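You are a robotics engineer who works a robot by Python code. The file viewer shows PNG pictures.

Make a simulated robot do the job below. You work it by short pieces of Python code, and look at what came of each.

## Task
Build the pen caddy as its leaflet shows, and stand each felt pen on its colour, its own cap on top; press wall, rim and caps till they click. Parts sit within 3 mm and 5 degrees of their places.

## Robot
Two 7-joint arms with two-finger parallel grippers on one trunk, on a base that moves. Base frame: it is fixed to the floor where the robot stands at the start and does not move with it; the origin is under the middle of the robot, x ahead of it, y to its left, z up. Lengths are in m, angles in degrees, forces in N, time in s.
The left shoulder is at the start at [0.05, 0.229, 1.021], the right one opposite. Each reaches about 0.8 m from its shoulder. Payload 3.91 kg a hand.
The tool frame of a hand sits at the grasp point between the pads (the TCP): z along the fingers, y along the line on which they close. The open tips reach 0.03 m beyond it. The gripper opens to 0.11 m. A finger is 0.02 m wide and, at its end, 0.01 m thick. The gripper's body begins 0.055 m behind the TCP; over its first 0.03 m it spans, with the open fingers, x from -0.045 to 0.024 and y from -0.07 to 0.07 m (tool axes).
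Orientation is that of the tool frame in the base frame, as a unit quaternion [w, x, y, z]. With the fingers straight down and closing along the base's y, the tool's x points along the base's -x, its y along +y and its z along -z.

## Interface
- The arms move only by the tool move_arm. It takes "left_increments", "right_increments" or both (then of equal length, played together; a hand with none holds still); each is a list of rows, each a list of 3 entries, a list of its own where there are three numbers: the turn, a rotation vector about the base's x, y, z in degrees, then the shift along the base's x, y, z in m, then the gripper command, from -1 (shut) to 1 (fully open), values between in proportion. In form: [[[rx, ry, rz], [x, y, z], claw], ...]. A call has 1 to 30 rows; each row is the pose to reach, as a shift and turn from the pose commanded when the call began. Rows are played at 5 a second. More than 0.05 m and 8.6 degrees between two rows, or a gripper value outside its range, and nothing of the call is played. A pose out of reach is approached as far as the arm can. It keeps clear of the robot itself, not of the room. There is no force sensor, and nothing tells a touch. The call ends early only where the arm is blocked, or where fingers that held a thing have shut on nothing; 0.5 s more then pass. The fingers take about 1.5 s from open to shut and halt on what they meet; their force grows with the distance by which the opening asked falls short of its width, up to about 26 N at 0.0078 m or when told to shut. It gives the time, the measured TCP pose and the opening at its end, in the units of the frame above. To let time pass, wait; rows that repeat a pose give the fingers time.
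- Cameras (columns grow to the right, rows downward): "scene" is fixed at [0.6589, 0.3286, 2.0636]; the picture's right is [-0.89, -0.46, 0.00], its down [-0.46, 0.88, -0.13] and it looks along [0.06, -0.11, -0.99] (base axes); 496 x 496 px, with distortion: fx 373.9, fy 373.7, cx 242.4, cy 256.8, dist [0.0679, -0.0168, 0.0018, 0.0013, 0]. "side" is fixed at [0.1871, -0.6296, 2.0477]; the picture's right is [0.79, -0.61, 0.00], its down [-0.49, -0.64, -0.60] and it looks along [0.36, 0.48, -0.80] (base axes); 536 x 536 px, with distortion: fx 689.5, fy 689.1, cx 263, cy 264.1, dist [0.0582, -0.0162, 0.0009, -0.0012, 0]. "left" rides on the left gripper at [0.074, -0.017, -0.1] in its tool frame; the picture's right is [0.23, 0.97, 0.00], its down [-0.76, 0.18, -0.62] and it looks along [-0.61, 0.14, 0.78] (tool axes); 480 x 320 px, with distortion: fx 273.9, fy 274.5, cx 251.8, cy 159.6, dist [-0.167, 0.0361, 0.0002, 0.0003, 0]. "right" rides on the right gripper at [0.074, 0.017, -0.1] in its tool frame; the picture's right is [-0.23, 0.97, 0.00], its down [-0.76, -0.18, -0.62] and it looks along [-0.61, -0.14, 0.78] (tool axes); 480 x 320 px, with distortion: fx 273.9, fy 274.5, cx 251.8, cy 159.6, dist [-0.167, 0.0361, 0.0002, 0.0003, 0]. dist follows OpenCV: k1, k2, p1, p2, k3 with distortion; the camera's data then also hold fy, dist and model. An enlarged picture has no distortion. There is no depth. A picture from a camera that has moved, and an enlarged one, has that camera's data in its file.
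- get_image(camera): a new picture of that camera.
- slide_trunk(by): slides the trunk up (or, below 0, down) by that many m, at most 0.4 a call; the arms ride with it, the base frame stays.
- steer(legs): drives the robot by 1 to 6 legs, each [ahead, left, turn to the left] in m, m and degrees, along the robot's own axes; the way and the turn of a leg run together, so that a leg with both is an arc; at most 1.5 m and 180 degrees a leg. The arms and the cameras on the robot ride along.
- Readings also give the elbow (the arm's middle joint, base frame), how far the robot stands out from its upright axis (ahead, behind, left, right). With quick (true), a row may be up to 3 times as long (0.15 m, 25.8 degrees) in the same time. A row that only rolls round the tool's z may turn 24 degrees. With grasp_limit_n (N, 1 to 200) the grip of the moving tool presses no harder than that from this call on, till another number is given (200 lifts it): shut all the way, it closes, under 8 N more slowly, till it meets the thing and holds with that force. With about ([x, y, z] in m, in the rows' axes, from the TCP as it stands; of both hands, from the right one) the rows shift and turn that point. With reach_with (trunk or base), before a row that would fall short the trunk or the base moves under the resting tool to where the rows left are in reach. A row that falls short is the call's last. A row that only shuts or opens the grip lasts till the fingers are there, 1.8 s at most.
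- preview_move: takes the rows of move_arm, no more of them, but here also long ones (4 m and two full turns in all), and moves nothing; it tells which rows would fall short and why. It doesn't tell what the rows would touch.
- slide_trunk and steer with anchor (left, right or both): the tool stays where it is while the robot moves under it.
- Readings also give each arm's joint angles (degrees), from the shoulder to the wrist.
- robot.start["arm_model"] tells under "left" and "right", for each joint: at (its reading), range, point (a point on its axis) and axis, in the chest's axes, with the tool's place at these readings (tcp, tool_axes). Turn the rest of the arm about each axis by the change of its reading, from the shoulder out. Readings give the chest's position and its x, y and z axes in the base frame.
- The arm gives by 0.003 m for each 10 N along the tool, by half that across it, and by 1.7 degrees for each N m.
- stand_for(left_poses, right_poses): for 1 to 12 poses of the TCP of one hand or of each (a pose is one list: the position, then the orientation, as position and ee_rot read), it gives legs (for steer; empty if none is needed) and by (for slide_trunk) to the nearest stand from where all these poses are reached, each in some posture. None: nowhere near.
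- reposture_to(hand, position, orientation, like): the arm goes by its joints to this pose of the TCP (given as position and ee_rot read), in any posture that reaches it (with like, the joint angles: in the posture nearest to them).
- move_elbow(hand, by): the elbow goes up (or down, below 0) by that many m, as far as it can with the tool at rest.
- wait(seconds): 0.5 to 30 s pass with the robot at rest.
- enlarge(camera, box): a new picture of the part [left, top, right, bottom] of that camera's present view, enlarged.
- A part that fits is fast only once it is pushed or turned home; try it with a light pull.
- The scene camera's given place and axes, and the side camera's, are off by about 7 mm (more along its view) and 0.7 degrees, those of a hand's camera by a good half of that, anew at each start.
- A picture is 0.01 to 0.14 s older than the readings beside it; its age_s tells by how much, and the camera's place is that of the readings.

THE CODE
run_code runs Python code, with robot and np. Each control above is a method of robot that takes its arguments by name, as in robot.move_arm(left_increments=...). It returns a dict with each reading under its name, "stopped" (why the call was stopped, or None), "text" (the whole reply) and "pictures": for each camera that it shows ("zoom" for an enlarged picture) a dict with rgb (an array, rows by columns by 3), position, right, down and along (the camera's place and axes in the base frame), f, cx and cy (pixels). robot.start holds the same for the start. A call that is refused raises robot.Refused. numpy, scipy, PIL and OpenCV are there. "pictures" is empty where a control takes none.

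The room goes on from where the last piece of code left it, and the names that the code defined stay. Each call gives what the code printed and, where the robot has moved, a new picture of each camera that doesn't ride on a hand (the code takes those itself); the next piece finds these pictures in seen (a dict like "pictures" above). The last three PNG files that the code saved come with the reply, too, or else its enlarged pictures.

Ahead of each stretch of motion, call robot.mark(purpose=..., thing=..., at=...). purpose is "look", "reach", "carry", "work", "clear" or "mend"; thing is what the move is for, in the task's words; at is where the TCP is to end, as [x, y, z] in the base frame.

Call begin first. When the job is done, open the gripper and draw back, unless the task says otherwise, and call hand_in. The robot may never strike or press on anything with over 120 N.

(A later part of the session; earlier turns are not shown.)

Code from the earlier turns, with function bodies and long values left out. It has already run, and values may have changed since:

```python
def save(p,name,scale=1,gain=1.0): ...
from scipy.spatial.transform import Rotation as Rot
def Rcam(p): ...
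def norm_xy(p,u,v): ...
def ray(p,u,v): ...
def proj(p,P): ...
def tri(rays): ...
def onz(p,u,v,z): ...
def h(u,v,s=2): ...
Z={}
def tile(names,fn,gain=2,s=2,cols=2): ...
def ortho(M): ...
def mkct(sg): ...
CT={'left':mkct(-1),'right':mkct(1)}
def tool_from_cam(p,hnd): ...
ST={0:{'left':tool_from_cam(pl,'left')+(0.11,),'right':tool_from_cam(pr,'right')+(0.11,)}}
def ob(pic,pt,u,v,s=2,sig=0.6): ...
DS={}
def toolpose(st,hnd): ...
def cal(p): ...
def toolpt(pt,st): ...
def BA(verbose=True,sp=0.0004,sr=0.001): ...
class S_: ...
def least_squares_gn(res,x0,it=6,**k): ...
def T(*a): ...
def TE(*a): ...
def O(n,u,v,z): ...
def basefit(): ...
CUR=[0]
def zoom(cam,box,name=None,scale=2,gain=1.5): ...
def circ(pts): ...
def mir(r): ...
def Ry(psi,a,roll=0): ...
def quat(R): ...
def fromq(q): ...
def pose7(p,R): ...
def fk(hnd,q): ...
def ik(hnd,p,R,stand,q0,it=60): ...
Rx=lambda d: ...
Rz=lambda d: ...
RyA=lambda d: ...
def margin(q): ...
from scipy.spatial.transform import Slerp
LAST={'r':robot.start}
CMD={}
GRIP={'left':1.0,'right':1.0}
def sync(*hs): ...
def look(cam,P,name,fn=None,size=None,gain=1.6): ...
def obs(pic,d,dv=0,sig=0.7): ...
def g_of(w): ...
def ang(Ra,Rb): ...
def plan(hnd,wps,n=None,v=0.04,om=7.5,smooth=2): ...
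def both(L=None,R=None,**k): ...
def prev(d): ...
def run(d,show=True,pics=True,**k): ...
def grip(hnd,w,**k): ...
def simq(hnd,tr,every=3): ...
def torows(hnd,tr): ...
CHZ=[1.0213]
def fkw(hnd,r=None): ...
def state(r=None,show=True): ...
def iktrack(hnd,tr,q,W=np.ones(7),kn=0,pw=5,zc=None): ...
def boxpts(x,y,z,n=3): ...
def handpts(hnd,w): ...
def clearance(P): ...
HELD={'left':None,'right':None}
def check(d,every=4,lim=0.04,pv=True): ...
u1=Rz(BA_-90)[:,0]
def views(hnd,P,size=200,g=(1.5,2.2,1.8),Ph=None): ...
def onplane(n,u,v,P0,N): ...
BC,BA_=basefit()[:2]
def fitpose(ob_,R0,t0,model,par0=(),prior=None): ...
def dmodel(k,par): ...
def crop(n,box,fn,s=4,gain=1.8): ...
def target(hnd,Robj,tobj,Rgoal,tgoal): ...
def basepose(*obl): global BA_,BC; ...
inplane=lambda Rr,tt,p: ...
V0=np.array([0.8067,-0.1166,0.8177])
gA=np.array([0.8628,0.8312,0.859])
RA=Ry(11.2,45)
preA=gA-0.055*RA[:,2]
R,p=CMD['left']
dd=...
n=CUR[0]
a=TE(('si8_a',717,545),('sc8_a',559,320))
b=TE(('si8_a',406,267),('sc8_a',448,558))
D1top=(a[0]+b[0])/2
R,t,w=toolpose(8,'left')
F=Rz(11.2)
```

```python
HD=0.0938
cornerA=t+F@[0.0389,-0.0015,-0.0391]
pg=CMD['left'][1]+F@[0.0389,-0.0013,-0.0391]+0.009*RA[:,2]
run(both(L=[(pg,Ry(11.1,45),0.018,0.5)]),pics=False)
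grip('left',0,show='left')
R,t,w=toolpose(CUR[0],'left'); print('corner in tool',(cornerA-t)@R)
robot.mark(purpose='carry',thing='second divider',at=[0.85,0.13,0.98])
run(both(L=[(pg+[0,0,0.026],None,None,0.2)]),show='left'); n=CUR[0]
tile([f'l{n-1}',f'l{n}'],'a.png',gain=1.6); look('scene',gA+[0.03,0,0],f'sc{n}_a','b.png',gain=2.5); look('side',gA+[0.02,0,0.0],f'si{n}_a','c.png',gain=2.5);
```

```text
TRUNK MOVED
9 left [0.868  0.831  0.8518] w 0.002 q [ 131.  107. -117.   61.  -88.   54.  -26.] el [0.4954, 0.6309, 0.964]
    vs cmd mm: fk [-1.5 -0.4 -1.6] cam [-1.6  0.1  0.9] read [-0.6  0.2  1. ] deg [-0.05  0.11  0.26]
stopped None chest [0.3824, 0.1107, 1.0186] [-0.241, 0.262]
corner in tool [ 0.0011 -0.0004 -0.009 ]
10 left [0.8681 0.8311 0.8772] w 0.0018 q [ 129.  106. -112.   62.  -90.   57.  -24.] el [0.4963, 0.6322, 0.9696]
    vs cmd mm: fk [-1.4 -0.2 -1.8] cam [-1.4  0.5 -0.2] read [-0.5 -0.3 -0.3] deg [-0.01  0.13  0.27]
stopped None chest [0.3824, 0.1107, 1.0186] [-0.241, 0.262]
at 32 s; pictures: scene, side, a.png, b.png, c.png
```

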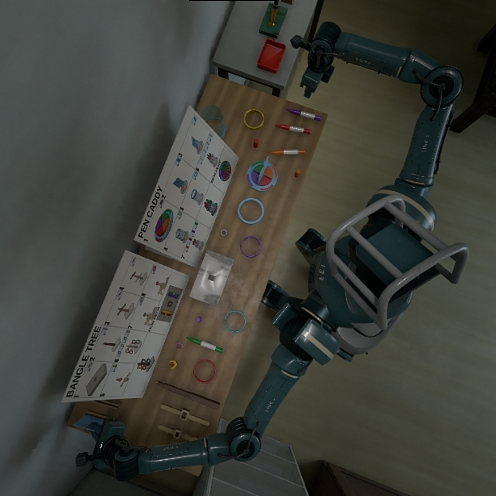

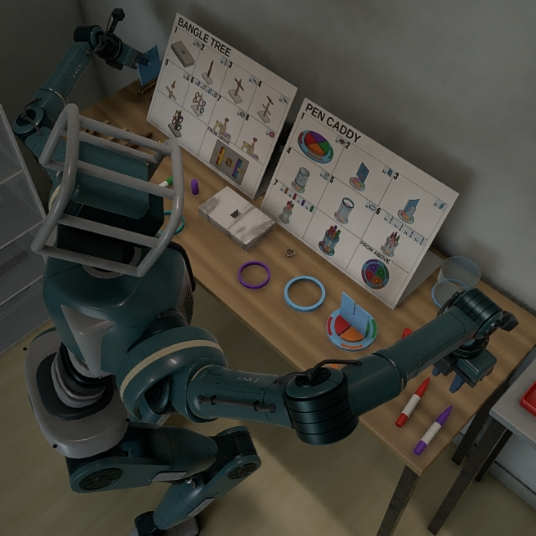

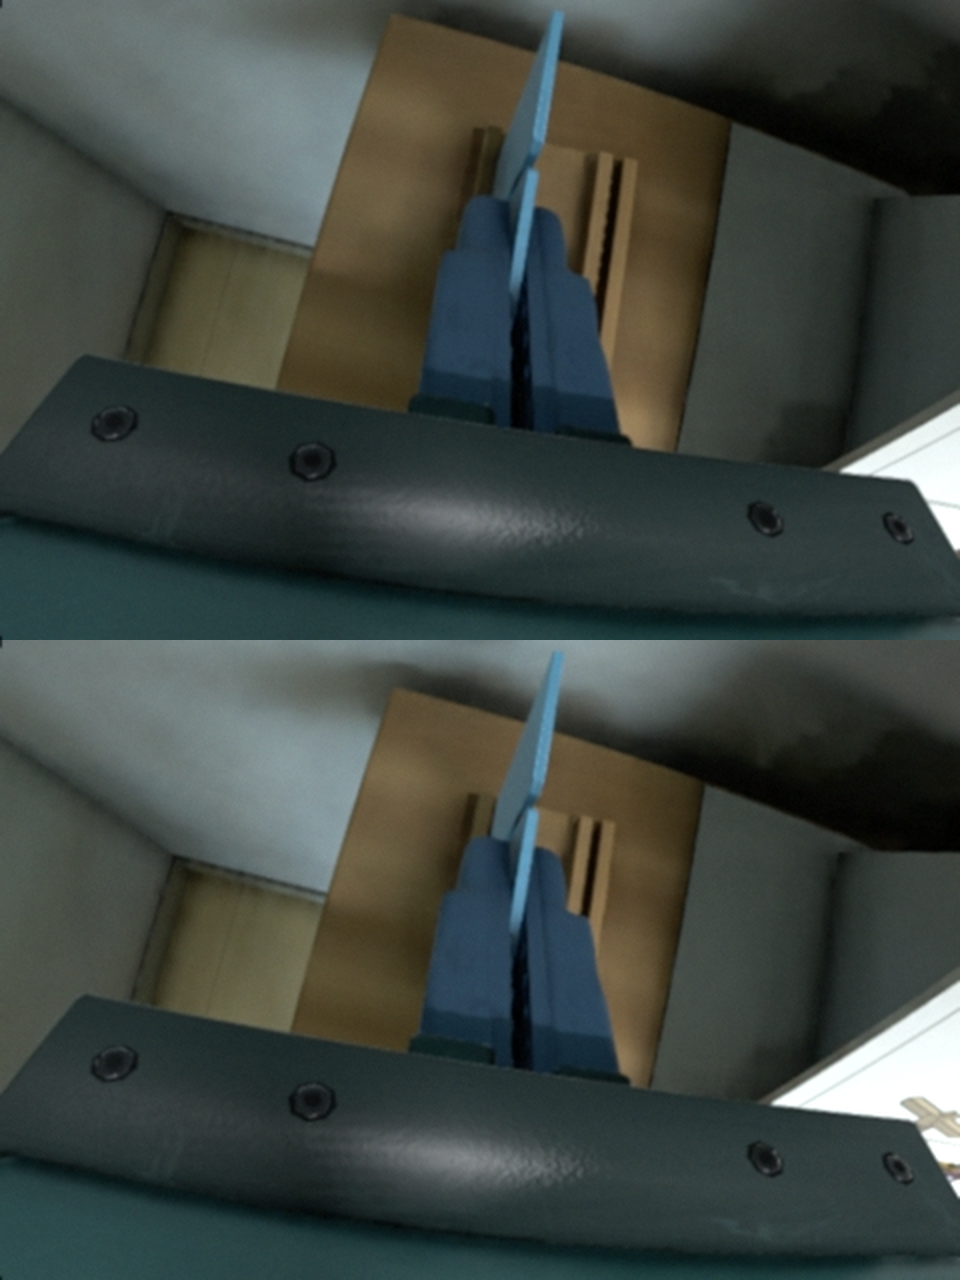

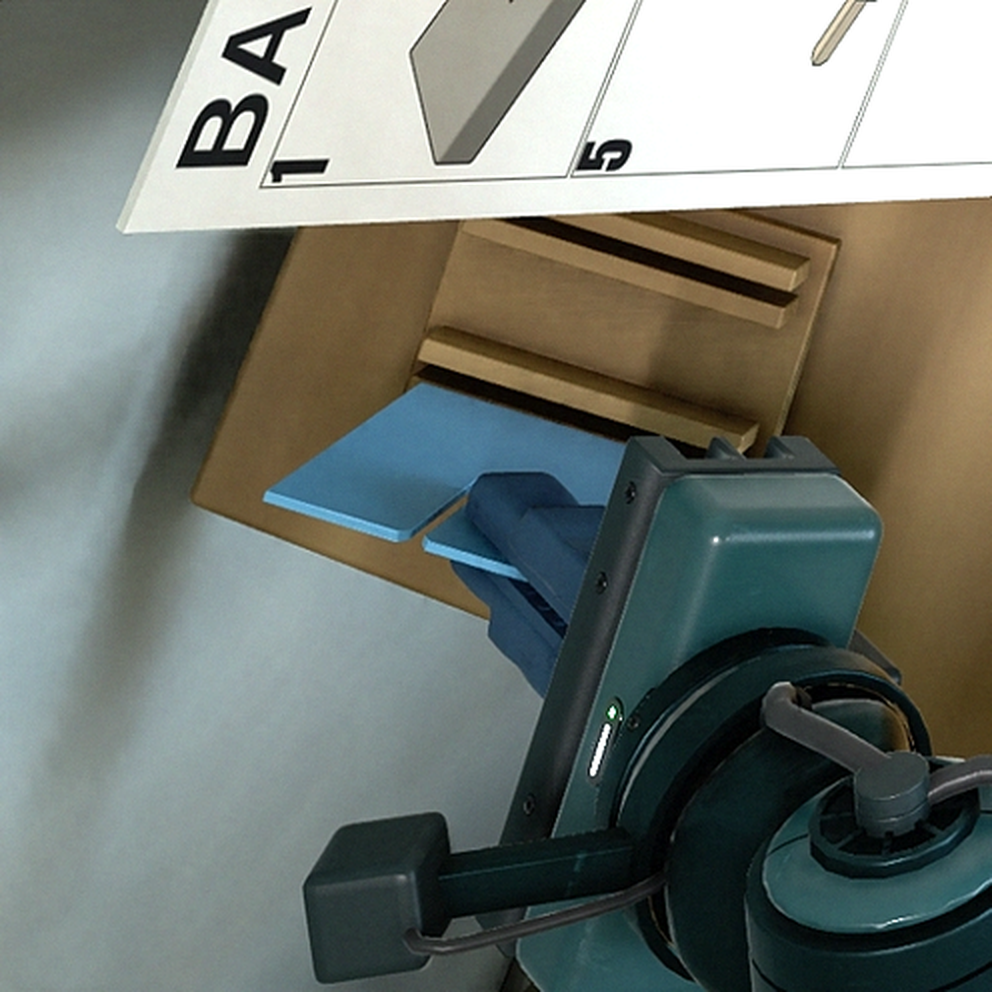

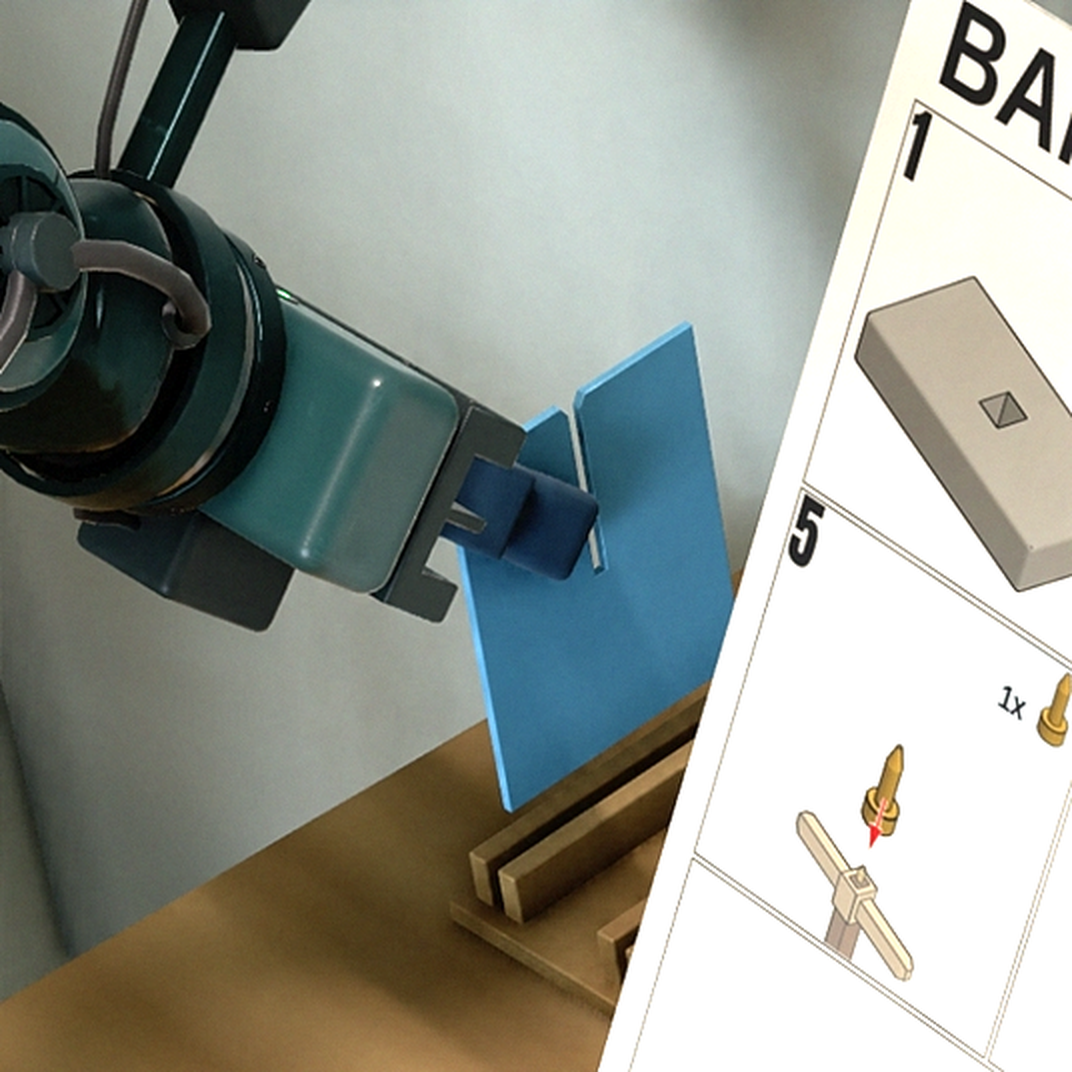

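```python
CHZ[0]=1.0216
def state(r=None,show=True):
    if r is not None: LAST['r']=r
    r=LAST['r']; n=max(ST)+1; CUR[0]=n; ST[n]={}
    CHZ[0]=1.0216-r['trunk travel left (down, up)'][0]-0.241
    for hnd in('left','right'):
        p=robot.get_image(camera=hnd)['pictures'][hnd]; p['cam']=hnd; p['st']=n; Z[hnd[0]+str(n)]=p
        Rc,tc=tool_from_cam(p,hnd); Rf,tf=fkw(hnd,r); Rr,tr=fromq(r[hnd+'_ee_rot']),np.array(r[hnd+'_position'])
        R=ortho(Rc+3*Rf+Rr); t=(tc+3*tf+tr)/5
        ST[n][hnd]=(R,t,r[hnd+'_gripper_width'])
        if show is True or show==hnd:
            print(n,hnd,t,'w',r[hnd+'_gripper_width'],'q',np.round(r[hnd+'_joint angles']),'el',r[hnd+'_elbow'])
            c=CMD[hnd][1]
            print('    vs cmd mm: fk',np.round((tf-c)*1000,1),'cam',np.round((tc-c)*1000,1),'read',np.round((tr-c)*1000,1),'deg',np.round(np.degrees(Rot.from_matrix(R@CMD[hnd][0].T).as_rotvec()),2))
    if show: print('stopped',r['stopped'],'chest',r['chest position'],r['trunk travel left (down, up)'])
pLd=np.array([-0.038,0,HD])+0.009*Ry(0,45)[:,2]
HELD['left']=(boxpts((-.038,.038),(-.0015,.0015),(0,HD))-pLd)@Ry(0,45)
def slerp(Ra,Rb,f): return Slerp([0,1],Rot.from_matrix([Ra,Rb]))(f).as_matrix()
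def hoplan(c,yaw,pit,roll):
    Rd=Rz(yaw)@RyA(pit)@Rx(roll); td=np.array(c)-Rd@[0,0,HD/2]
    pL=td+Rd@pLd; RL=Rd@Ry(0,45); RR=Rd@Rx(180)@Ry(0,0); pR=td+Rd@[-0.021,0,-0.048]
    R0,p0=CMD['left']; Rr,pr_=CMD['right']
    dd=both(L=[([0.80,0.818,0.945],R0,None),([0.755,0.76,0.985],slerp(R0,RL,0.12),None),([0.79,0.5,1.03],slerp(R0,RL,0.55),None),(pL,RL,None)],
            R=[((pr_+pR)/2+[0.01,-0.03,0.02],slerp(Rr,RR,0.55),0.03),(pR-0.04*RR[:,2],RR,0.03),(pR,RR,0.03,0.6)])
    return dd,Rd,td
out=[]
for c in ([0.86,0.10,1.02],[0.88,0.08,1.02],[0.86,0.03,1.02]):
  for yaw in (-30,-15):
    for pit in (0,30,55):
      for roll in (-90,-115):
        dd,_,_=hoplan(c,yaw,pit,roll); m=[]; qs=[]; tv=0
        for hh in dd:
            o=iktrack(hh,dd[hh],LAST['r'][hh+'_joint angles']); Q=np.array([a[0] for a in o]); m.append(margin(Q[-1])-1000*max(a[1] for a in o)); qs.append(np.round(Q[-1])); tv+=np.abs(np.diff(Q,axis=0)).sum()
        out.append((round(min(m)),round(tv),c,yaw,pit,roll,qs))
out.sort(key=lambda o:-o[0])
for o in out[:16]: print(o)
```

```text
(12, 844, [0.86, 0.03, 1.02], -15, 0, -115, [array([  88.,   54., -105.,  131.,  -53.,  -43.,   58.]), array([-46., 135.,  53., 102.,   1.,  43.,  15.])])
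(11, 855, [0.86, 0.03, 1.02], -30, 30, -115, [array([ 132.,   51., -136.,  126.,  -64.,  -17.,  118.]), array([-43., 136.,  48., 103.,  11.,  41.,  40.])])
(7, 807, [0.86, 0.03, 1.02], -30, 55, -115, [array([ 114.,   56., -100.,  118.,  -72.,   26.,  144.]), array([-49., 140.,  45.,  94.,  24.,  53.,  49.])])
(7, 801, [0.86, 0.03, 1.02], -15, 55, -90, [array([113.,  50., -93., 112., -70.,  44., 135.]), array([-59., 131.,  51., 104.,  35.,  45.,  30.])])
(3, 756, [0.86, 0.1, 1.02], -30, 30, -115, [array([ 107.,   74., -106.,  128.,  -30.,    6.,   72.]), array([-46., 144.,  54., 106.,  13.,  30.,  42.])])
(3, 754, [0.88, 0.08, 1.02], -30, 30, -115, [array([ 104.,   69., -103.,  123.,  -32.,    5.,   75.]), array([-47., 144.,  53., 100.,  13.,  35.,  41.])])
(3, 846, [0.86, 0.03, 1.02], -15, 30, -90, [array([ 114.,   56., -100.,  126., -110.,   27.,  152.]), array([-63., 128.,  57., 105.,  30.,  42.,   8.])])
(2, 782, [0.88, 0.08, 1.02], -15, 55, -90, [array([113.,  57., -92., 110., -63.,  47., 123.]), array([-64., 138.,  58., 102.,  38.,  39.,  28.])])
(1, 763, [0.86, 0.1, 1.02], -30, 55, -115, [array([113.,  68., -98., 120., -58.,  33., 126.]), array([-51., 146.,  51.,  97.,  27.,  43.,  49.])])
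(1, 786, [0.86, 0.1, 1.02], -15, 55, -90, [array([114.,  62., -92., 115., -62.,  48., 124.]), array([-65., 137.,  60., 107.,  40.,  33.,  25.])])
(1, 848, [0.86, 0.03, 1.02], -30, 55, -90, [array([109.,  47., -90., 101., -50.,  51., 105.]), array([-65., 120.,  64., 121.,  42.,  17.,  20.])])
(0, 767, [0.88, 0.08, 1.02], -30, 55, -115, [array([112.,  63., -98., 116., -59.,  32., 126.]), array([-52., 147.,  50.,  91.,  26.,  48.,  49.])])
(-6, 1058, [0.86, 0.03, 1.02], -30, 0, -115, [array([ 104.,   53., -122.,  121.,   95.,   40.,  -80.]), array([-37., 133.,  49., 117.,  -9.,  22.,  34.])])
(-10, 996, [0.88, 0.08, 1.02], -30, 0, -115, [array([ 110.,   60., -129.,  119.,   82.,   41.,  -65.]), array([-41., 142.,  53., 113.,  -7.,  16.,  36.])])
(-11, 803, [0.88, 0.08, 1.02], -15, 30, -90, [array([ 117.,   65., -104.,  124.,  -90.,   24.,  128.]), array([-66., 136.,  61., 103.,  35.,  37.,   4.])])
(-14, 808, [0.86, 0.1, 1.02], -15, 30, -90, [array([ 118.,   70., -103.,  129.,  -88.,   26.,  126.]), array([-66., 135.,  63., 109.,  38.,  32.,   1.])])
at 32 s; pictures: none, as the robot has not moved
```

```python
dd,Rd,td=hoplan([0.87,0.04,1.02],-18,52,-95)
for hh in dd:
    o=iktrack(hh,dd[hh],LAST['r'][hh+'_joint angles'],kn=0.1); print(np.round(o[-1][0]),o[-1][1],o[-1][2][[3,5]])
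def handdist(dd):
    from scipy.spatial import cKDTree
    o=[]
    for (pl_,Rl,gl),(pr_,Rr,gr) in zip(dd['left'],dd['right']):
        A=handpts('left',0.003)@Rl.T+pl_; B=handpts('right',0.03)@Rr.T+pr_; Hh=HELD['left']@Rl.T+pl_
        o.append((cKDTree(A).query(B)[0].min(),cKDTree(Hh).query(B)[0].min()))
    return np.array(o)
print(handdist(dd)[-6:])
check(dd)
```

```text
[ 98.  53. -76. 114. -79.  48. 136.] 2.4101760533030855e-11 [[0.7237 0.5134 1.0529]
 [0.8153 0.241  1.1414]]
[-56. 136.  48. 101.  36.  46.  29.] 5.680453693567544e-12 [[ 0.535  -0.3665  1.1415]
 [ 0.7886 -0.232   1.0519]]
[[0.3222 0.2719]
 [0.2667 0.2128]
 [0.2112 0.155 ]
 [0.1589 0.1011]
 [0.1143 0.0558]
 [0.0773 0.0236]]
left {}
   0 [0.8499 0.8274 0.897 ] [ 128.  109. -105.   66.  -93.   62.  -23.] 0.0 el [0.48  0.63  0.965]
   4 [0.7659 0.7582 0.9792] [124. 117. -82.  87. -97.  90.  -5.] 0.0 el [0.436 0.625 0.955]
   8 [0.7753 0.6089 1.0111] [124. 111. -81. 102. -82. 103.  35.] 0.0 el [0.463 0.631 0.972]
   12 [0.7979 0.4544 1.0311] [124. 101. -85. 113. -65.  94.  72.] 0.0 el [0.511 0.633 1.002]
   16 [0.8246 0.299  1.0362] [120.  85. -90. 120. -61.  71.  99.] 0.0 el [0.583 0.617 1.045]
   20 [0.8511 0.1448 1.0409] [115.  63. -94. 117. -67.  47. 123.] 0.0 el [0.676 0.556 1.087]
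   22 [0.8613 0.0853 1.0428] [113.  54. -95. 114. -71.  38. 133.] 0.0 el [0.709 0.519 1.099]
right {}
   0 [ 0.7824 -0.3617  0.9735] [-36. 137.  26.  80. -47.  81.   1.] 0.0 el [ 0.488 -0.355  1.201]
   4 [ 0.7955 -0.3155  0.9932] [-42. 139.  31.  71. -30.  90.   8.] 0.0 el [ 0.512 -0.35   1.19 ]
   8 [ 0.8094 -0.267   1.0139] [-46. 139.  36.  67. -14.  93.  19.] 0.0 el [ 0.526 -0.352  1.177]
   12 [ 0.8188 -0.2098  1.0292] [-49. 136.  39.  73.   1.  85.  31.] 0.0 el [ 0.522 -0.362  1.164]
   16 [ 0.8223 -0.1411  1.0374] [-50. 132.  43.  88.  15.  67.  37.] 0.0 el [ 0.511 -0.376  1.149]
   20 [ 0.8287 -0.0734  1.0427] [-56. 131.  50. 100.  30.  48.  33.] 0.0 el [ 0.52  -0.38   1.131]
   22 [ 0.8347 -0.0479  1.0416] [-58. 134.  52. 101.  32.  45.  32.] 0.0 el [ 0.534 -0.372  1.131]
23 rows; every row is in reach
at 32 s; pictures: scene, side
```

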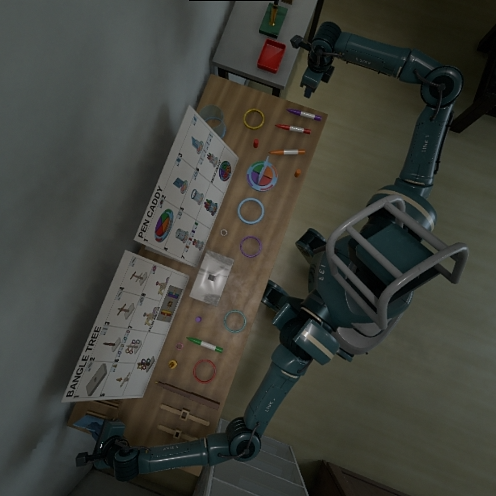

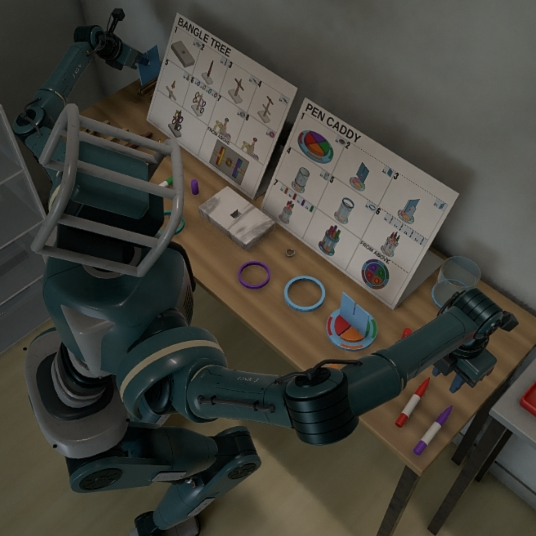

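```python
robot.mark(purpose='carry',thing='second divider',at=[float(v) for v in dd['left'][-1][0]])
run(dd); n=CUR[0]
tile([f'l{n}',f'r{n}'],'a.png',gain=1.6); c=td+Rd@[0,0,HD/2]
look('scene',c,f'sc{n}_a','b.png',gain=2.2,size=110); look('side',c,f'si{n}_a','c.png',gain=2,size=130);
```

```text
11 left [0.8588 0.0842 1.0424] w 0.0018 q [111.  54. -92. 114. -73.  39. 134.] el [0.7136, 0.5173, 1.09]
    vs cmd mm: fk [-2.8 -1.5 -0.3] cam [-2.5 -1.  -0.4] read [-1.4 -0.1 -0.7] deg [-0.3   0.17 -0.06]
11 right [ 0.8342 -0.0476  1.0433] w 0.0302 q [-59. 134.  54. 100.  30.  44.  33.] el [0.5342, -0.3734, 1.1292]
    vs cmd mm: fk [-0.5 -0.   1.9] cam [-0.6  0.9  1.9] read [-0.4  0.7  1. ] deg [-0.18  0.21  0.23]
stopped None chest [0.3819, 0.1114, 1.0219] [-0.241, 0.262]
at 37 s; pictures: scene, side, a.png, b.png, c.png
```

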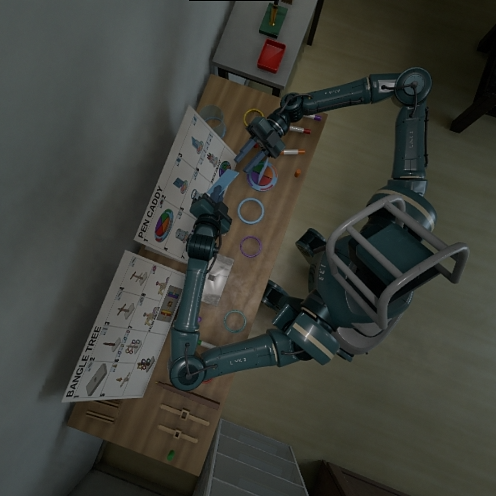

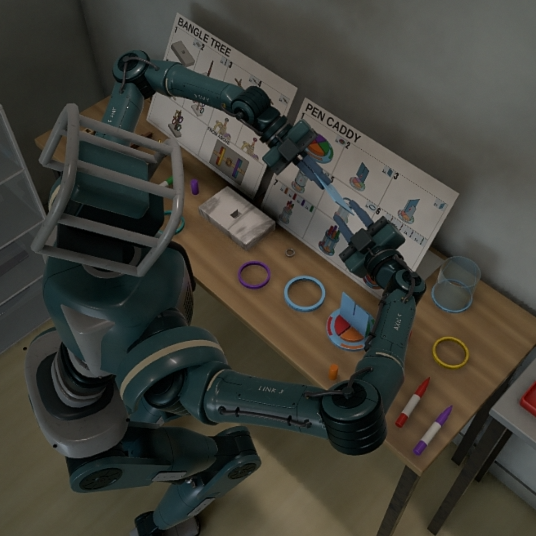

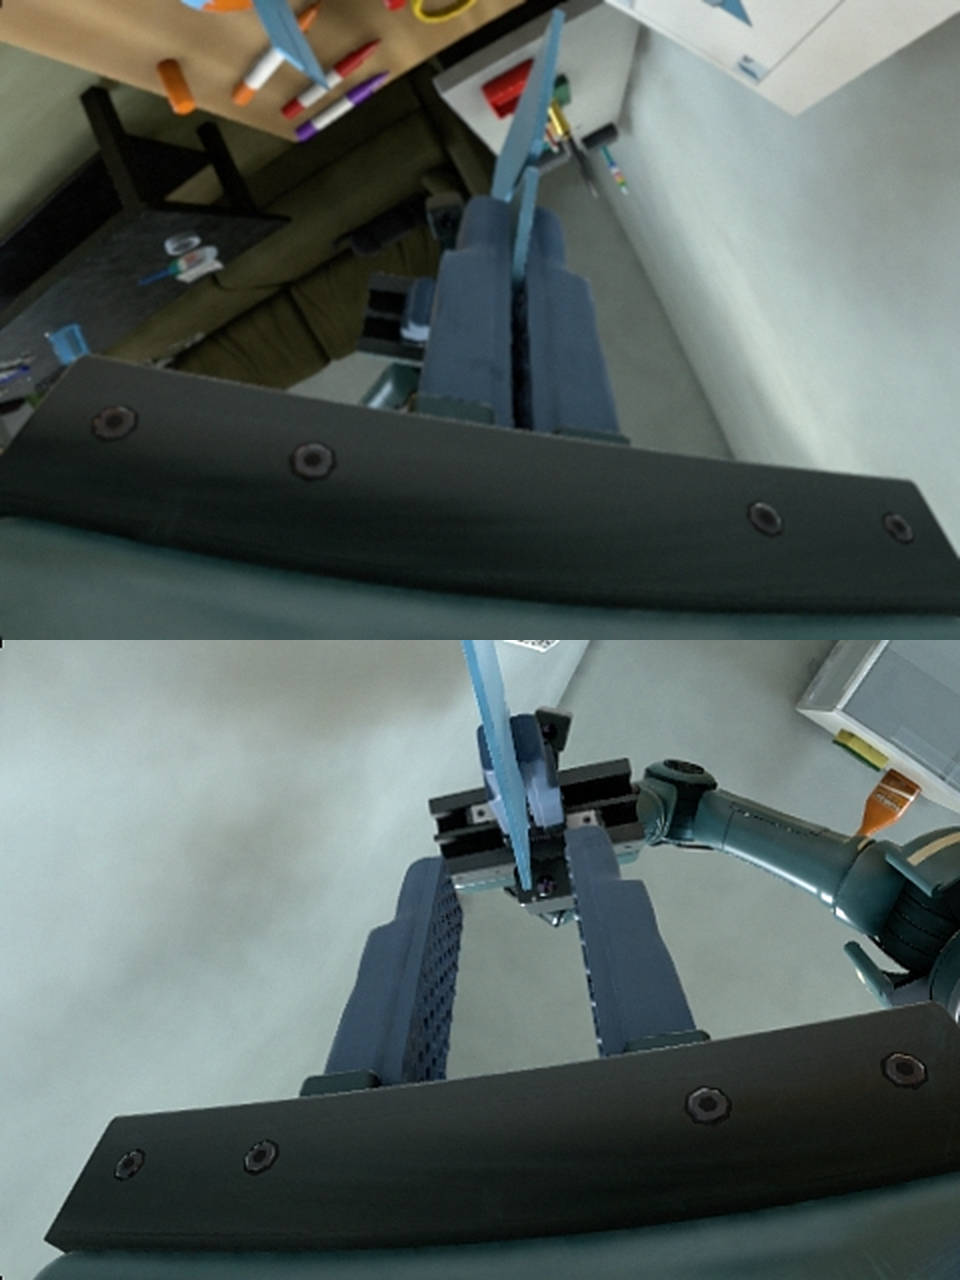

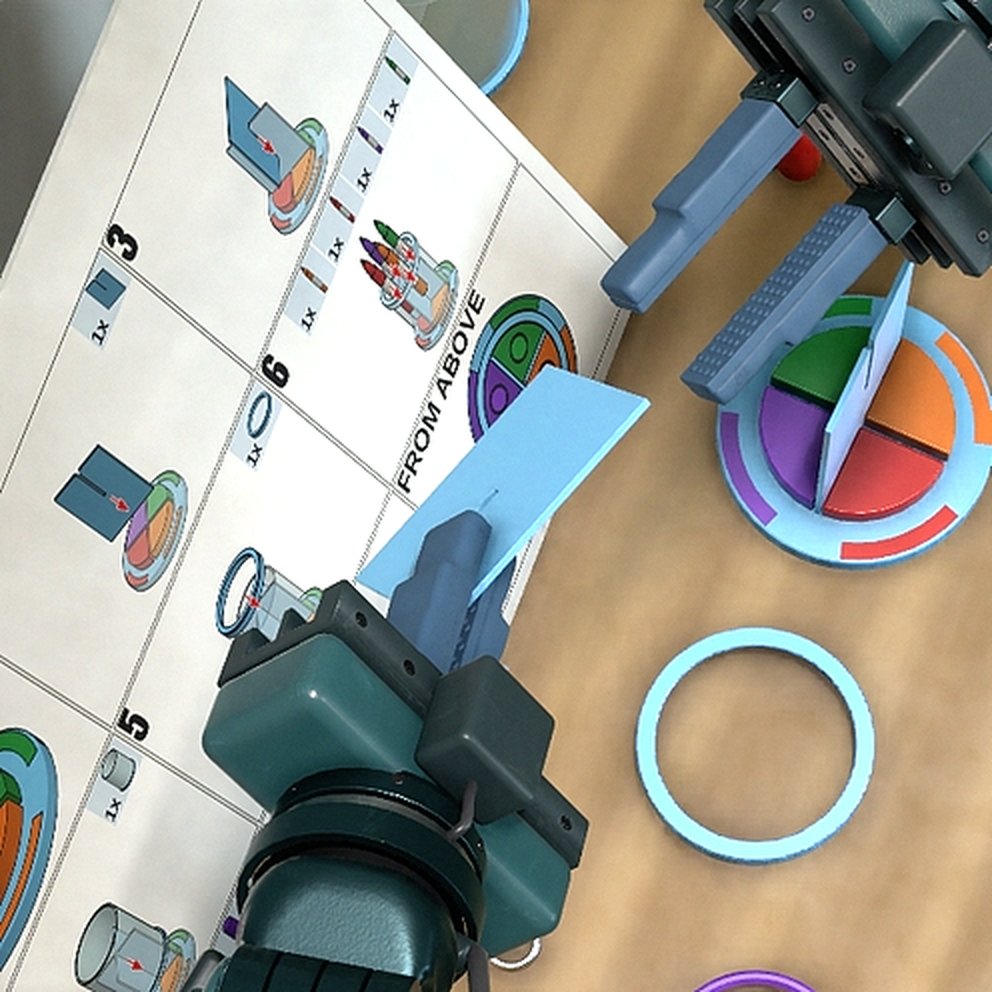

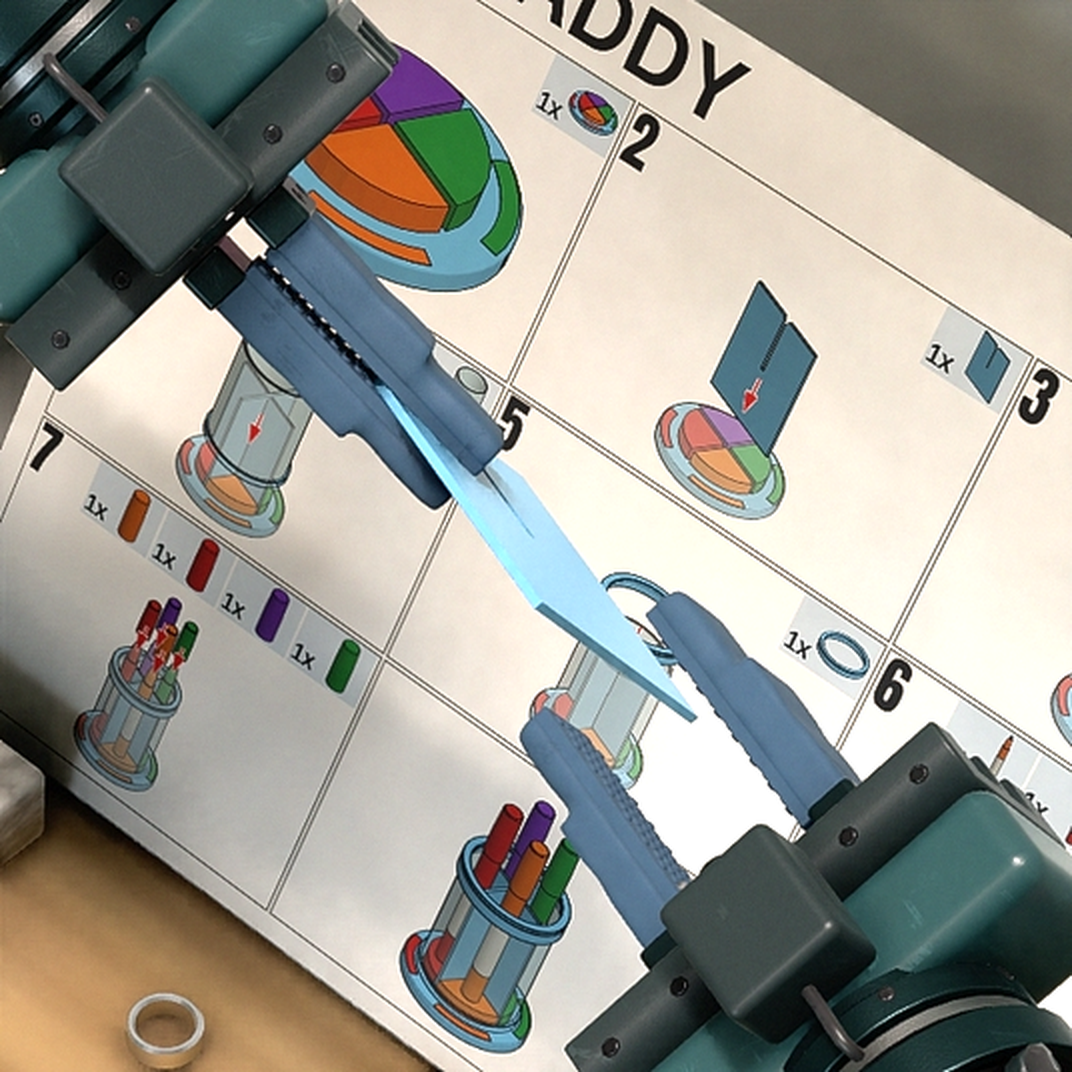

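```python
def screws(pic,uvs):
    st=Z[pic]['st']; cands=[(hh,k,sx,sy) for hh in('left','right') for k in('fs','bf','bn') for sx in(1,-1) for sy in(1,-1)]
    UV=proj(cal(Z[pic]),[toolpt(c,st) for c in cands])*2+0.5
    for uv in uvs:
        e=np.linalg.norm(UV-uv,axis=1); i=e.argmin(); print(cands[i],np.round(uv-UV[i],1),end='; ')
        if e[i]<12: ob(pic,cands[i],*uv,sig=0.7)
    print()
screws('si11_a',[(336,72),(272,133),(121,280),(59,339),(919,774),(848,836),(680,986),(611,1047)])
screws('sc11_a',[(809,13),(850,65),(945,187),(983,236),(362,619),(409,667),(566,823)])
SD=BA(sp=0.0006,sr=0.002); print(DS[(11,'left')],DS[(11,'right')])
R,t,w=toolpose(11,'left')
Rd0=R@Ry(0,45).T; td0=t-Rd0@pLd
o_=[('sc11_a',(-1,0,0),648,402),('sc11_a',(1,0,0),549,367),('sc11_a',(1,0,1),358,580),('si11_a',(-1,0,0),539,605),('si11_a',(1,0,0),694,718),('r11',(-1,0,0),526,889-640),('l11',(1,0,1),559,11)]
Rd,td,_=fitpose(o_,Rd0,td0,dmodel,prior=inplane); print('vs expected',(td-td0)@Rd0,np.degrees(Rot.from_matrix(Rd0.T@Rd).as_rotvec()))
Rr,tr_,w=toolpose(11,'right'); print('right tcp in D',(tr_-td)@Rd,np.degrees(Rot.from_matrix((Rd@Rx(180)@Ry(0,0)).T@Rr).as_rotvec()))
```

```text
('left', 'bf', -1, 1) [ 2.3 -1.5]; ('left', 'bn', -1, 1) [ 0.9 -1.6]; ('left', 'bn', -1, -1) [ 1.2 -1.4]; ('left', 'bf', -1, -1) [ 0.5 -1.5]; ('right', 'bf', -1, -1) [2.5 2.6]; ('right', 'bn', -1, -1) [1.9 2. ]; ('right', 'bn', -1, 1) [3.5 1.3]; ('right', 'bf', -1, 1) [2.8 1.5]; 
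('right', 'bf', -1, -1) [-1.4  0.1]; ('right', 'bn', -1, -1) [-0.9  0. ]; ('right', 'bn', -1, 1) [-2.  -0.3]; ('right', 'bf', -1, 1) [-2.3  0.7]; ('left', 'bf', -1, 1) [-3.1  0.3]; ('left', 'bn', -1, 1) [-3.9  0.7]; ('left', 'bf', -1, -1) [-4.1  0.6]; 
rms 0.4967822322821141
scene [ 0.0062  0.2029 -0.0958] [ 0.5319 -6.8127 18.6102]
side [-0.1079 -0.3116  0.4838] [-2.6533 -1.0477 -5.004 ]
left [ 0.2434 -0.531   0.1052] [0.1412 1.     4.9475]
right [-0.238  -0.2286 -0.552 ] [-1.1195  0.0658  4.0522]
{'fs': array([ 0.0055,  0.0162, -0.0489]), 'bf': array([ 0.0234,  0.046 , -0.0647]), 'bn': array([ 0.0233,  0.0253, -0.0647]), 'tip': array([0.0097, 0.0009, 0.0294])}
[ 0.0001  0.0003 -0.0005  0.0005  0.0002 -0.0001] [ 0.0005 -0.0004 -0.0001  0.0004 -0.     -0.0005]
res [ 0.3 -0.8 -0.1 -0.1 -0.6  0.8 -0.3 -0.5  0.6  0.6  1.3  0.3  0.5 -0.2 -0.4 -0.   0.1] par [] sd deg [0.18 0.11 0.15] mm [0.15 0.15 0.22]
vs expected [ 0.0006 -0.0001  0.0015] [-0.0587 -0.473   0.0673]
right tcp in D [-0.0217 -0.0018 -0.0478] [-0.1089  0.1654 -0.0516]
at 37 s; pictures: none, as the robot has not moved
```

```python
def goto_rel(hnd,pgoal,Rgoal):
    R,t,w=toolpose(CUR[0],hnd); return CMD[hnd][1]+(np.array(pgoal)-t),Rgoal@R.T@CMD[hnd][0]
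pg,Rg=goto_rel('right',td+Rd@[-0.0205,0,0.010],Rd@Rx(180)@Ry(0,0))
robot.mark(purpose='reach',thing='second divider',at=[float(v) for v in pg])
run(both(R=[(pg,Rg,0.016,0.5)]))
Rr,tr_,w=toolpose(CUR[0],'right'); print('right tcp in D',(tr_-td)@Rd)
if abs(((tr_-td)@Rd)[1])<0.0012:
    grip('right',0)
n=CUR[0]; tile([f'l{n}',f'r{n}'],'a.png',gain=1.6)
look('scene',c,f'sc{n}_a','b.png',gain=2.2,size=110); look('side',c,f'si{n}_a','c.png',gain=2,size=130);
```

```text
12 left [0.859  0.0848 1.0423] w 0.0018 q [111.  54. -92. 114. -73.  39. 134.] el [0.7103, 0.5211, 1.0902]
    vs cmd mm: fk [-2.5 -0.7 -0.5] cam [-2.7 -0.6 -0.1] read [-1.5  0.2 -0.9] deg [-0.21  0.1  -0.03]
12 right [0.8475 0.0088 1.0377] w 0.0152 q [-63. 141.  59. 100.  36.  37.  29.] el [0.5723, -0.3493, 1.125]
    vs cmd mm: fk [-0.3  0.8  1.4] cam [0.1 0.7 0.6] read [-0.3  0.3  1.3] deg [-0.03  0.16  0.05]
stopped None chest [0.382, 0.1113, 1.022] [-0.241, 0.262]
right tcp in D [-0.0206  0.0002  0.0104]
13 left [0.859  0.0848 1.0423] w 0.0018 q [111.  54. -92. 114. -73.  39. 134.] el [0.7116, 0.5191, 1.0896]
    vs cmd mm: fk [-2.5 -0.7 -0.5] cam [-2.6 -0.6 -0. ] read [-1.3  0.2 -0.8] deg [-0.21  0.11 -0.03]
13 right [0.8474 0.0087 1.0376] w 0.0016 q [-63. 141.  58. 100.  36.  37.  29.] el [0.5723, -0.3493, 1.125]
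    vs cmd mm: fk [-0.3  0.6  1.3] cam [-0.1  0.7  0.5] read [-0.6  0.3  1.2] deg [-0.13  0.11  0.06]
stopped None chest [0.382, 0.1113, 1.022] [-0.241, 0.262]
at 39 s; pictures: scene, side, a.png, b.png, c.png
```

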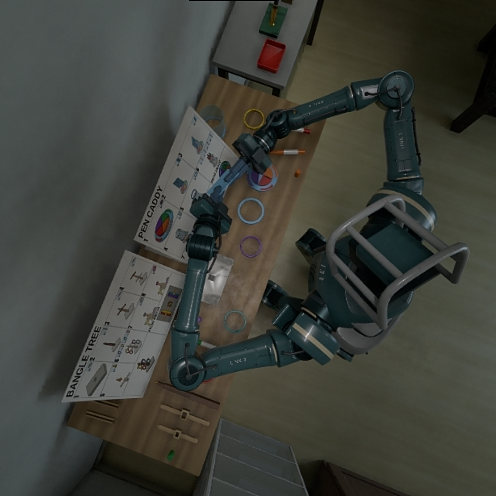

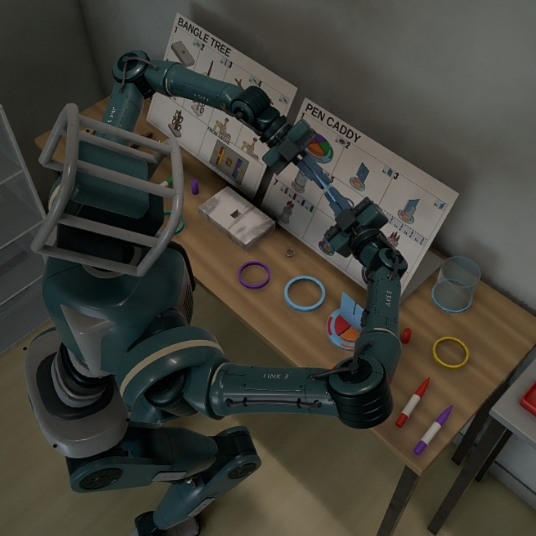

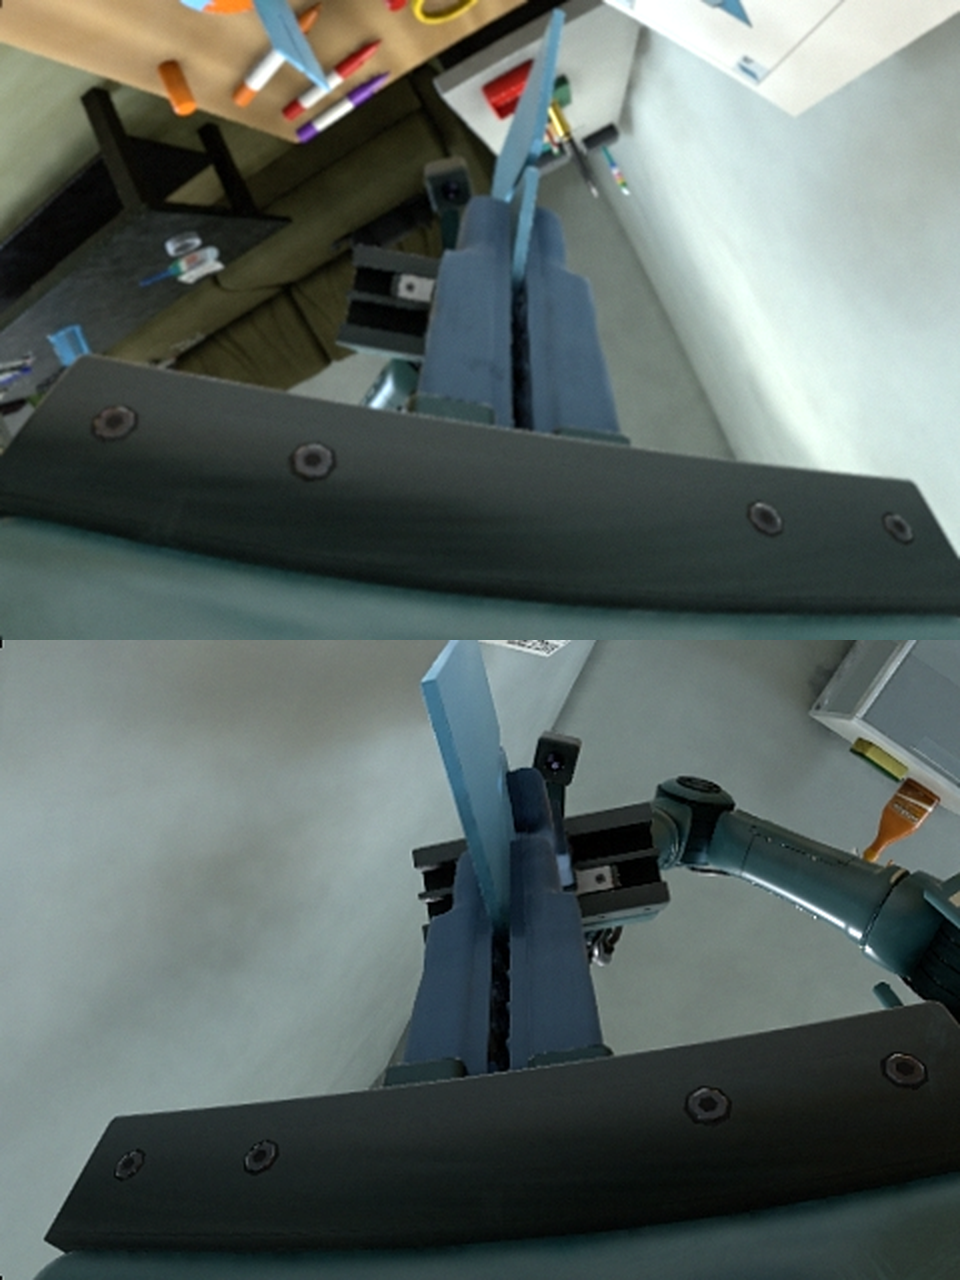

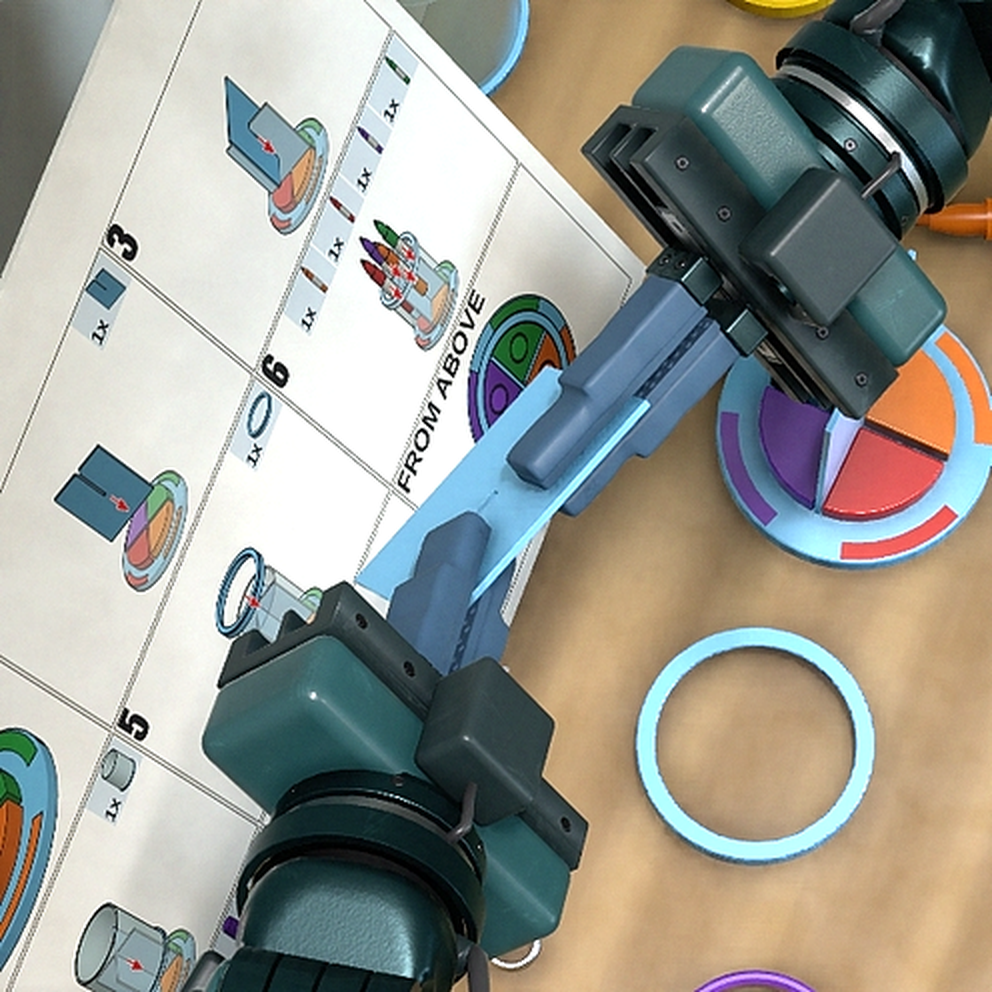

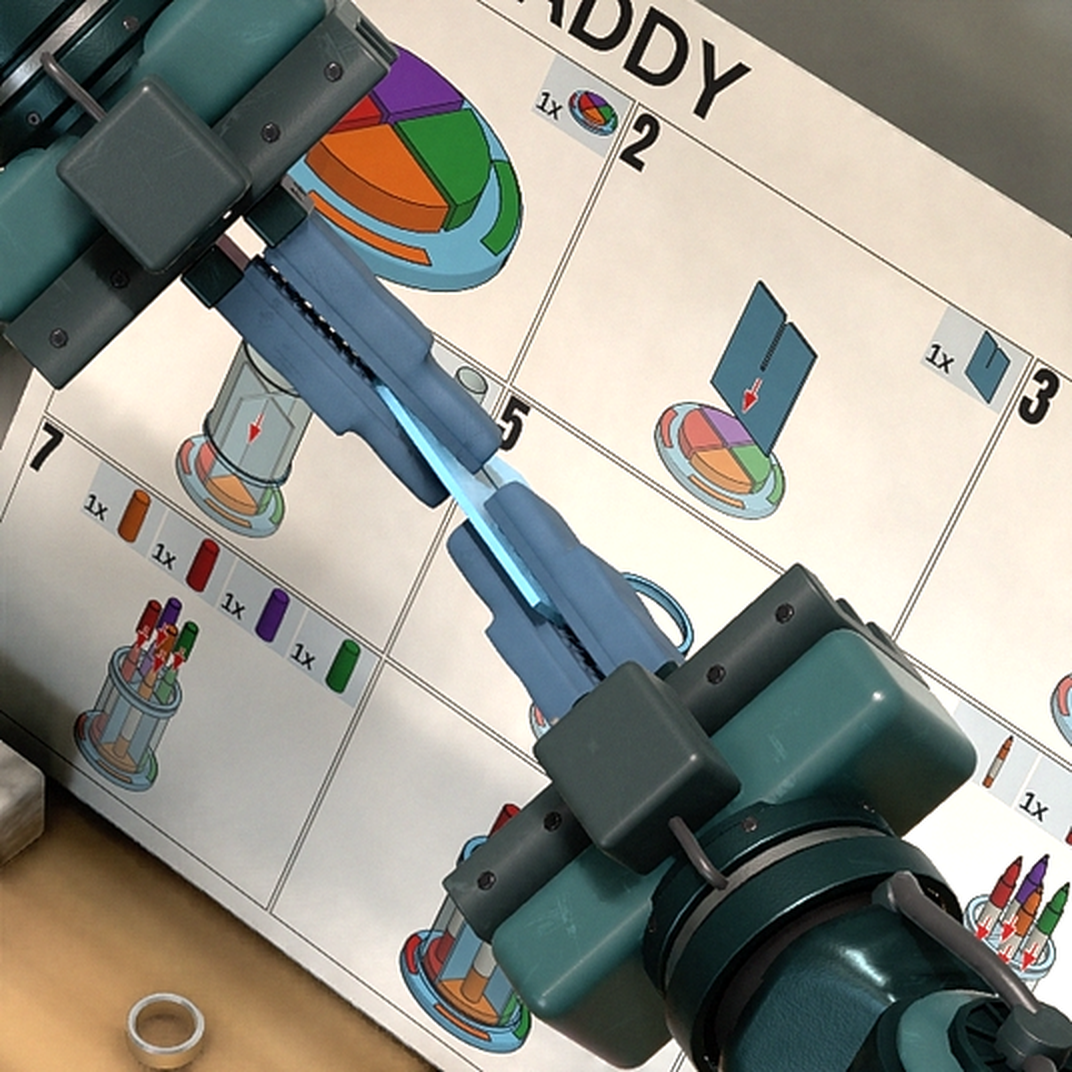

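```python
Rr,tr_,w=toolpose(13,'right'); INH=(Rr.T@Rd,(td-tr_)@Rr); print(INH)
HELD['left']=None; HELD['right']=boxpts((-.038,.038),(-.0015,.0015),(0,HD))@INH[0].T+INH[1]
BZ=basefit()[0][2]
basepose(('si8_a',{'r_o1':(247,790),'r_o2':(253,558),'o_o1':(649,924),'o_o2':(371,906),'g_o1':(769,590),'g_o2':(773,823)}),('sc8_a',{'o_o1':(605,427),'o_o2':(664,577),'r_o1':(620,674),'r_o2':(462,729),'p_o1':(365,685),'p_o2':(304,533),'g_o1':(349,440),'g_o2':(506,383)}))
Rgoal=Rz(BA_)@Rx(180)
pg,Rg=target('right',Rd,td,Rgoal,BC+[0,0,2*HD+0.008]); print(pg)
RL,pL=CMD['left']; RR,pR=CMD['right']
Rpark=Ry(80,-42,0)@Rot.from_euler('z',15,degrees=True).as_matrix()
GRIP_=dict(GRIP); GRIP['left']=g_of(0.022)
dd=both(L=[(pL-0.05*RL[:,2],RL,0.04,0.5),([0.80,0.21,1.0],slerp(RL,Rpark,0.6),0.06),([0.79,0.22,0.91],Rpark,0.06)],
        R=[(pR-0.03*RR[:,2],RR,None,0.4),((pR+pg)/2+[0,-0.02,0.025],slerp(RR,Rg,0.6),None),(pg+[0,0,0.025],Rg,None),(pg,Rg,None,0.4)])
GRIP.update(GRIP_)
check(dd)
q=dict(Z['l13']); R=Rpark@CT['left'][0]; q.update(position=np.array([0.79,0.22,0.91])+Rpark@CT['left'][1],right=R[:,0],down=R[:,1],along=R[:,2]); print(proj(q,[BC,BC+[0,0,0.1],BC+[0,0,0.15]]))
```

```text
(array([[ 1.    , -0.001 , -0.0012],
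       [ 0.001 ,  1.    ,  0.0028],
       [ 0.0012, -0.0028,  1.    ]]), array([ 0.0206, -0.0003, -0.0102]))
base [ 0.8068 -0.1168  0.7678] 2.94 max res 0.7
[ 0.7866 -0.1187  0.9521]
left {}
   0 [0.8599 0.0901 1.0458] [111.  55. -92. 114. -72.  40. 133.] 0.0 el [0.708 0.522 1.091]
   4 [0.8517 0.1173 1.0623] [112.  59. -89. 116. -67.  44. 130.] 0.0 el [0.691 0.541 1.089]
   8 [0.83   0.1589 1.0419] [111.  66. -89. 119. -60.  51. 125.] 0.0 el [0.666 0.567 1.074]
   12 [0.8031 0.2043 0.9999] [109.  74. -90. 121. -54.  60. 121.] 0.0 el [0.637 0.59  1.056]
   16 [0.7929 0.2171 0.9361] [104.  75. -95. 122. -54.  61. 117.] 0.0 el [0.636 0.592 1.044]
   18 [0.79 0.22 0.91] [101.  74. -97. 121. -55.  62. 116.] 0.0 el [0.639 0.591 1.039]
right {}
   0 [ 0.8452 -0.002   1.0369] [-63. 139.  58. 100.  35.  39.  29.] 0.0 el [ 0.563 -0.354  1.126]
   4 [ 0.8335 -0.0371  1.0324] [-53. 142.  48.  94.  20.  53.  35.] 0.0 el [ 0.552 -0.341  1.164]
   8 [ 0.8228 -0.0621  1.0238] [-46. 147.  45.  86.   0.  68.  36.] 0.021 el [ 0.549 -0.319  1.197]
   12 [ 0.8072 -0.0895  1.0055] [-45. 147.  51.  87. -26.  76.  36.] 0.03 el [ 0.545 -0.317  1.203]
   16 [ 0.7884 -0.1161  0.9732] [-45. 147.  56.  98. -51.  78.  38.] 0.02 el [ 0.546 -0.316  1.203]
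   18 [ 0.7866 -0.1187  0.9521] [-48. 147.  58. 101. -56.  77.  40.] 0.013 el [ 0.555 -0.318  1.193]
19 rows; every row is in reach
[[297.5197 106.6951]
 [300.7299 163.5994]
 [302.1448 193.6745]]
at 39 s; pictures: scene, side
```

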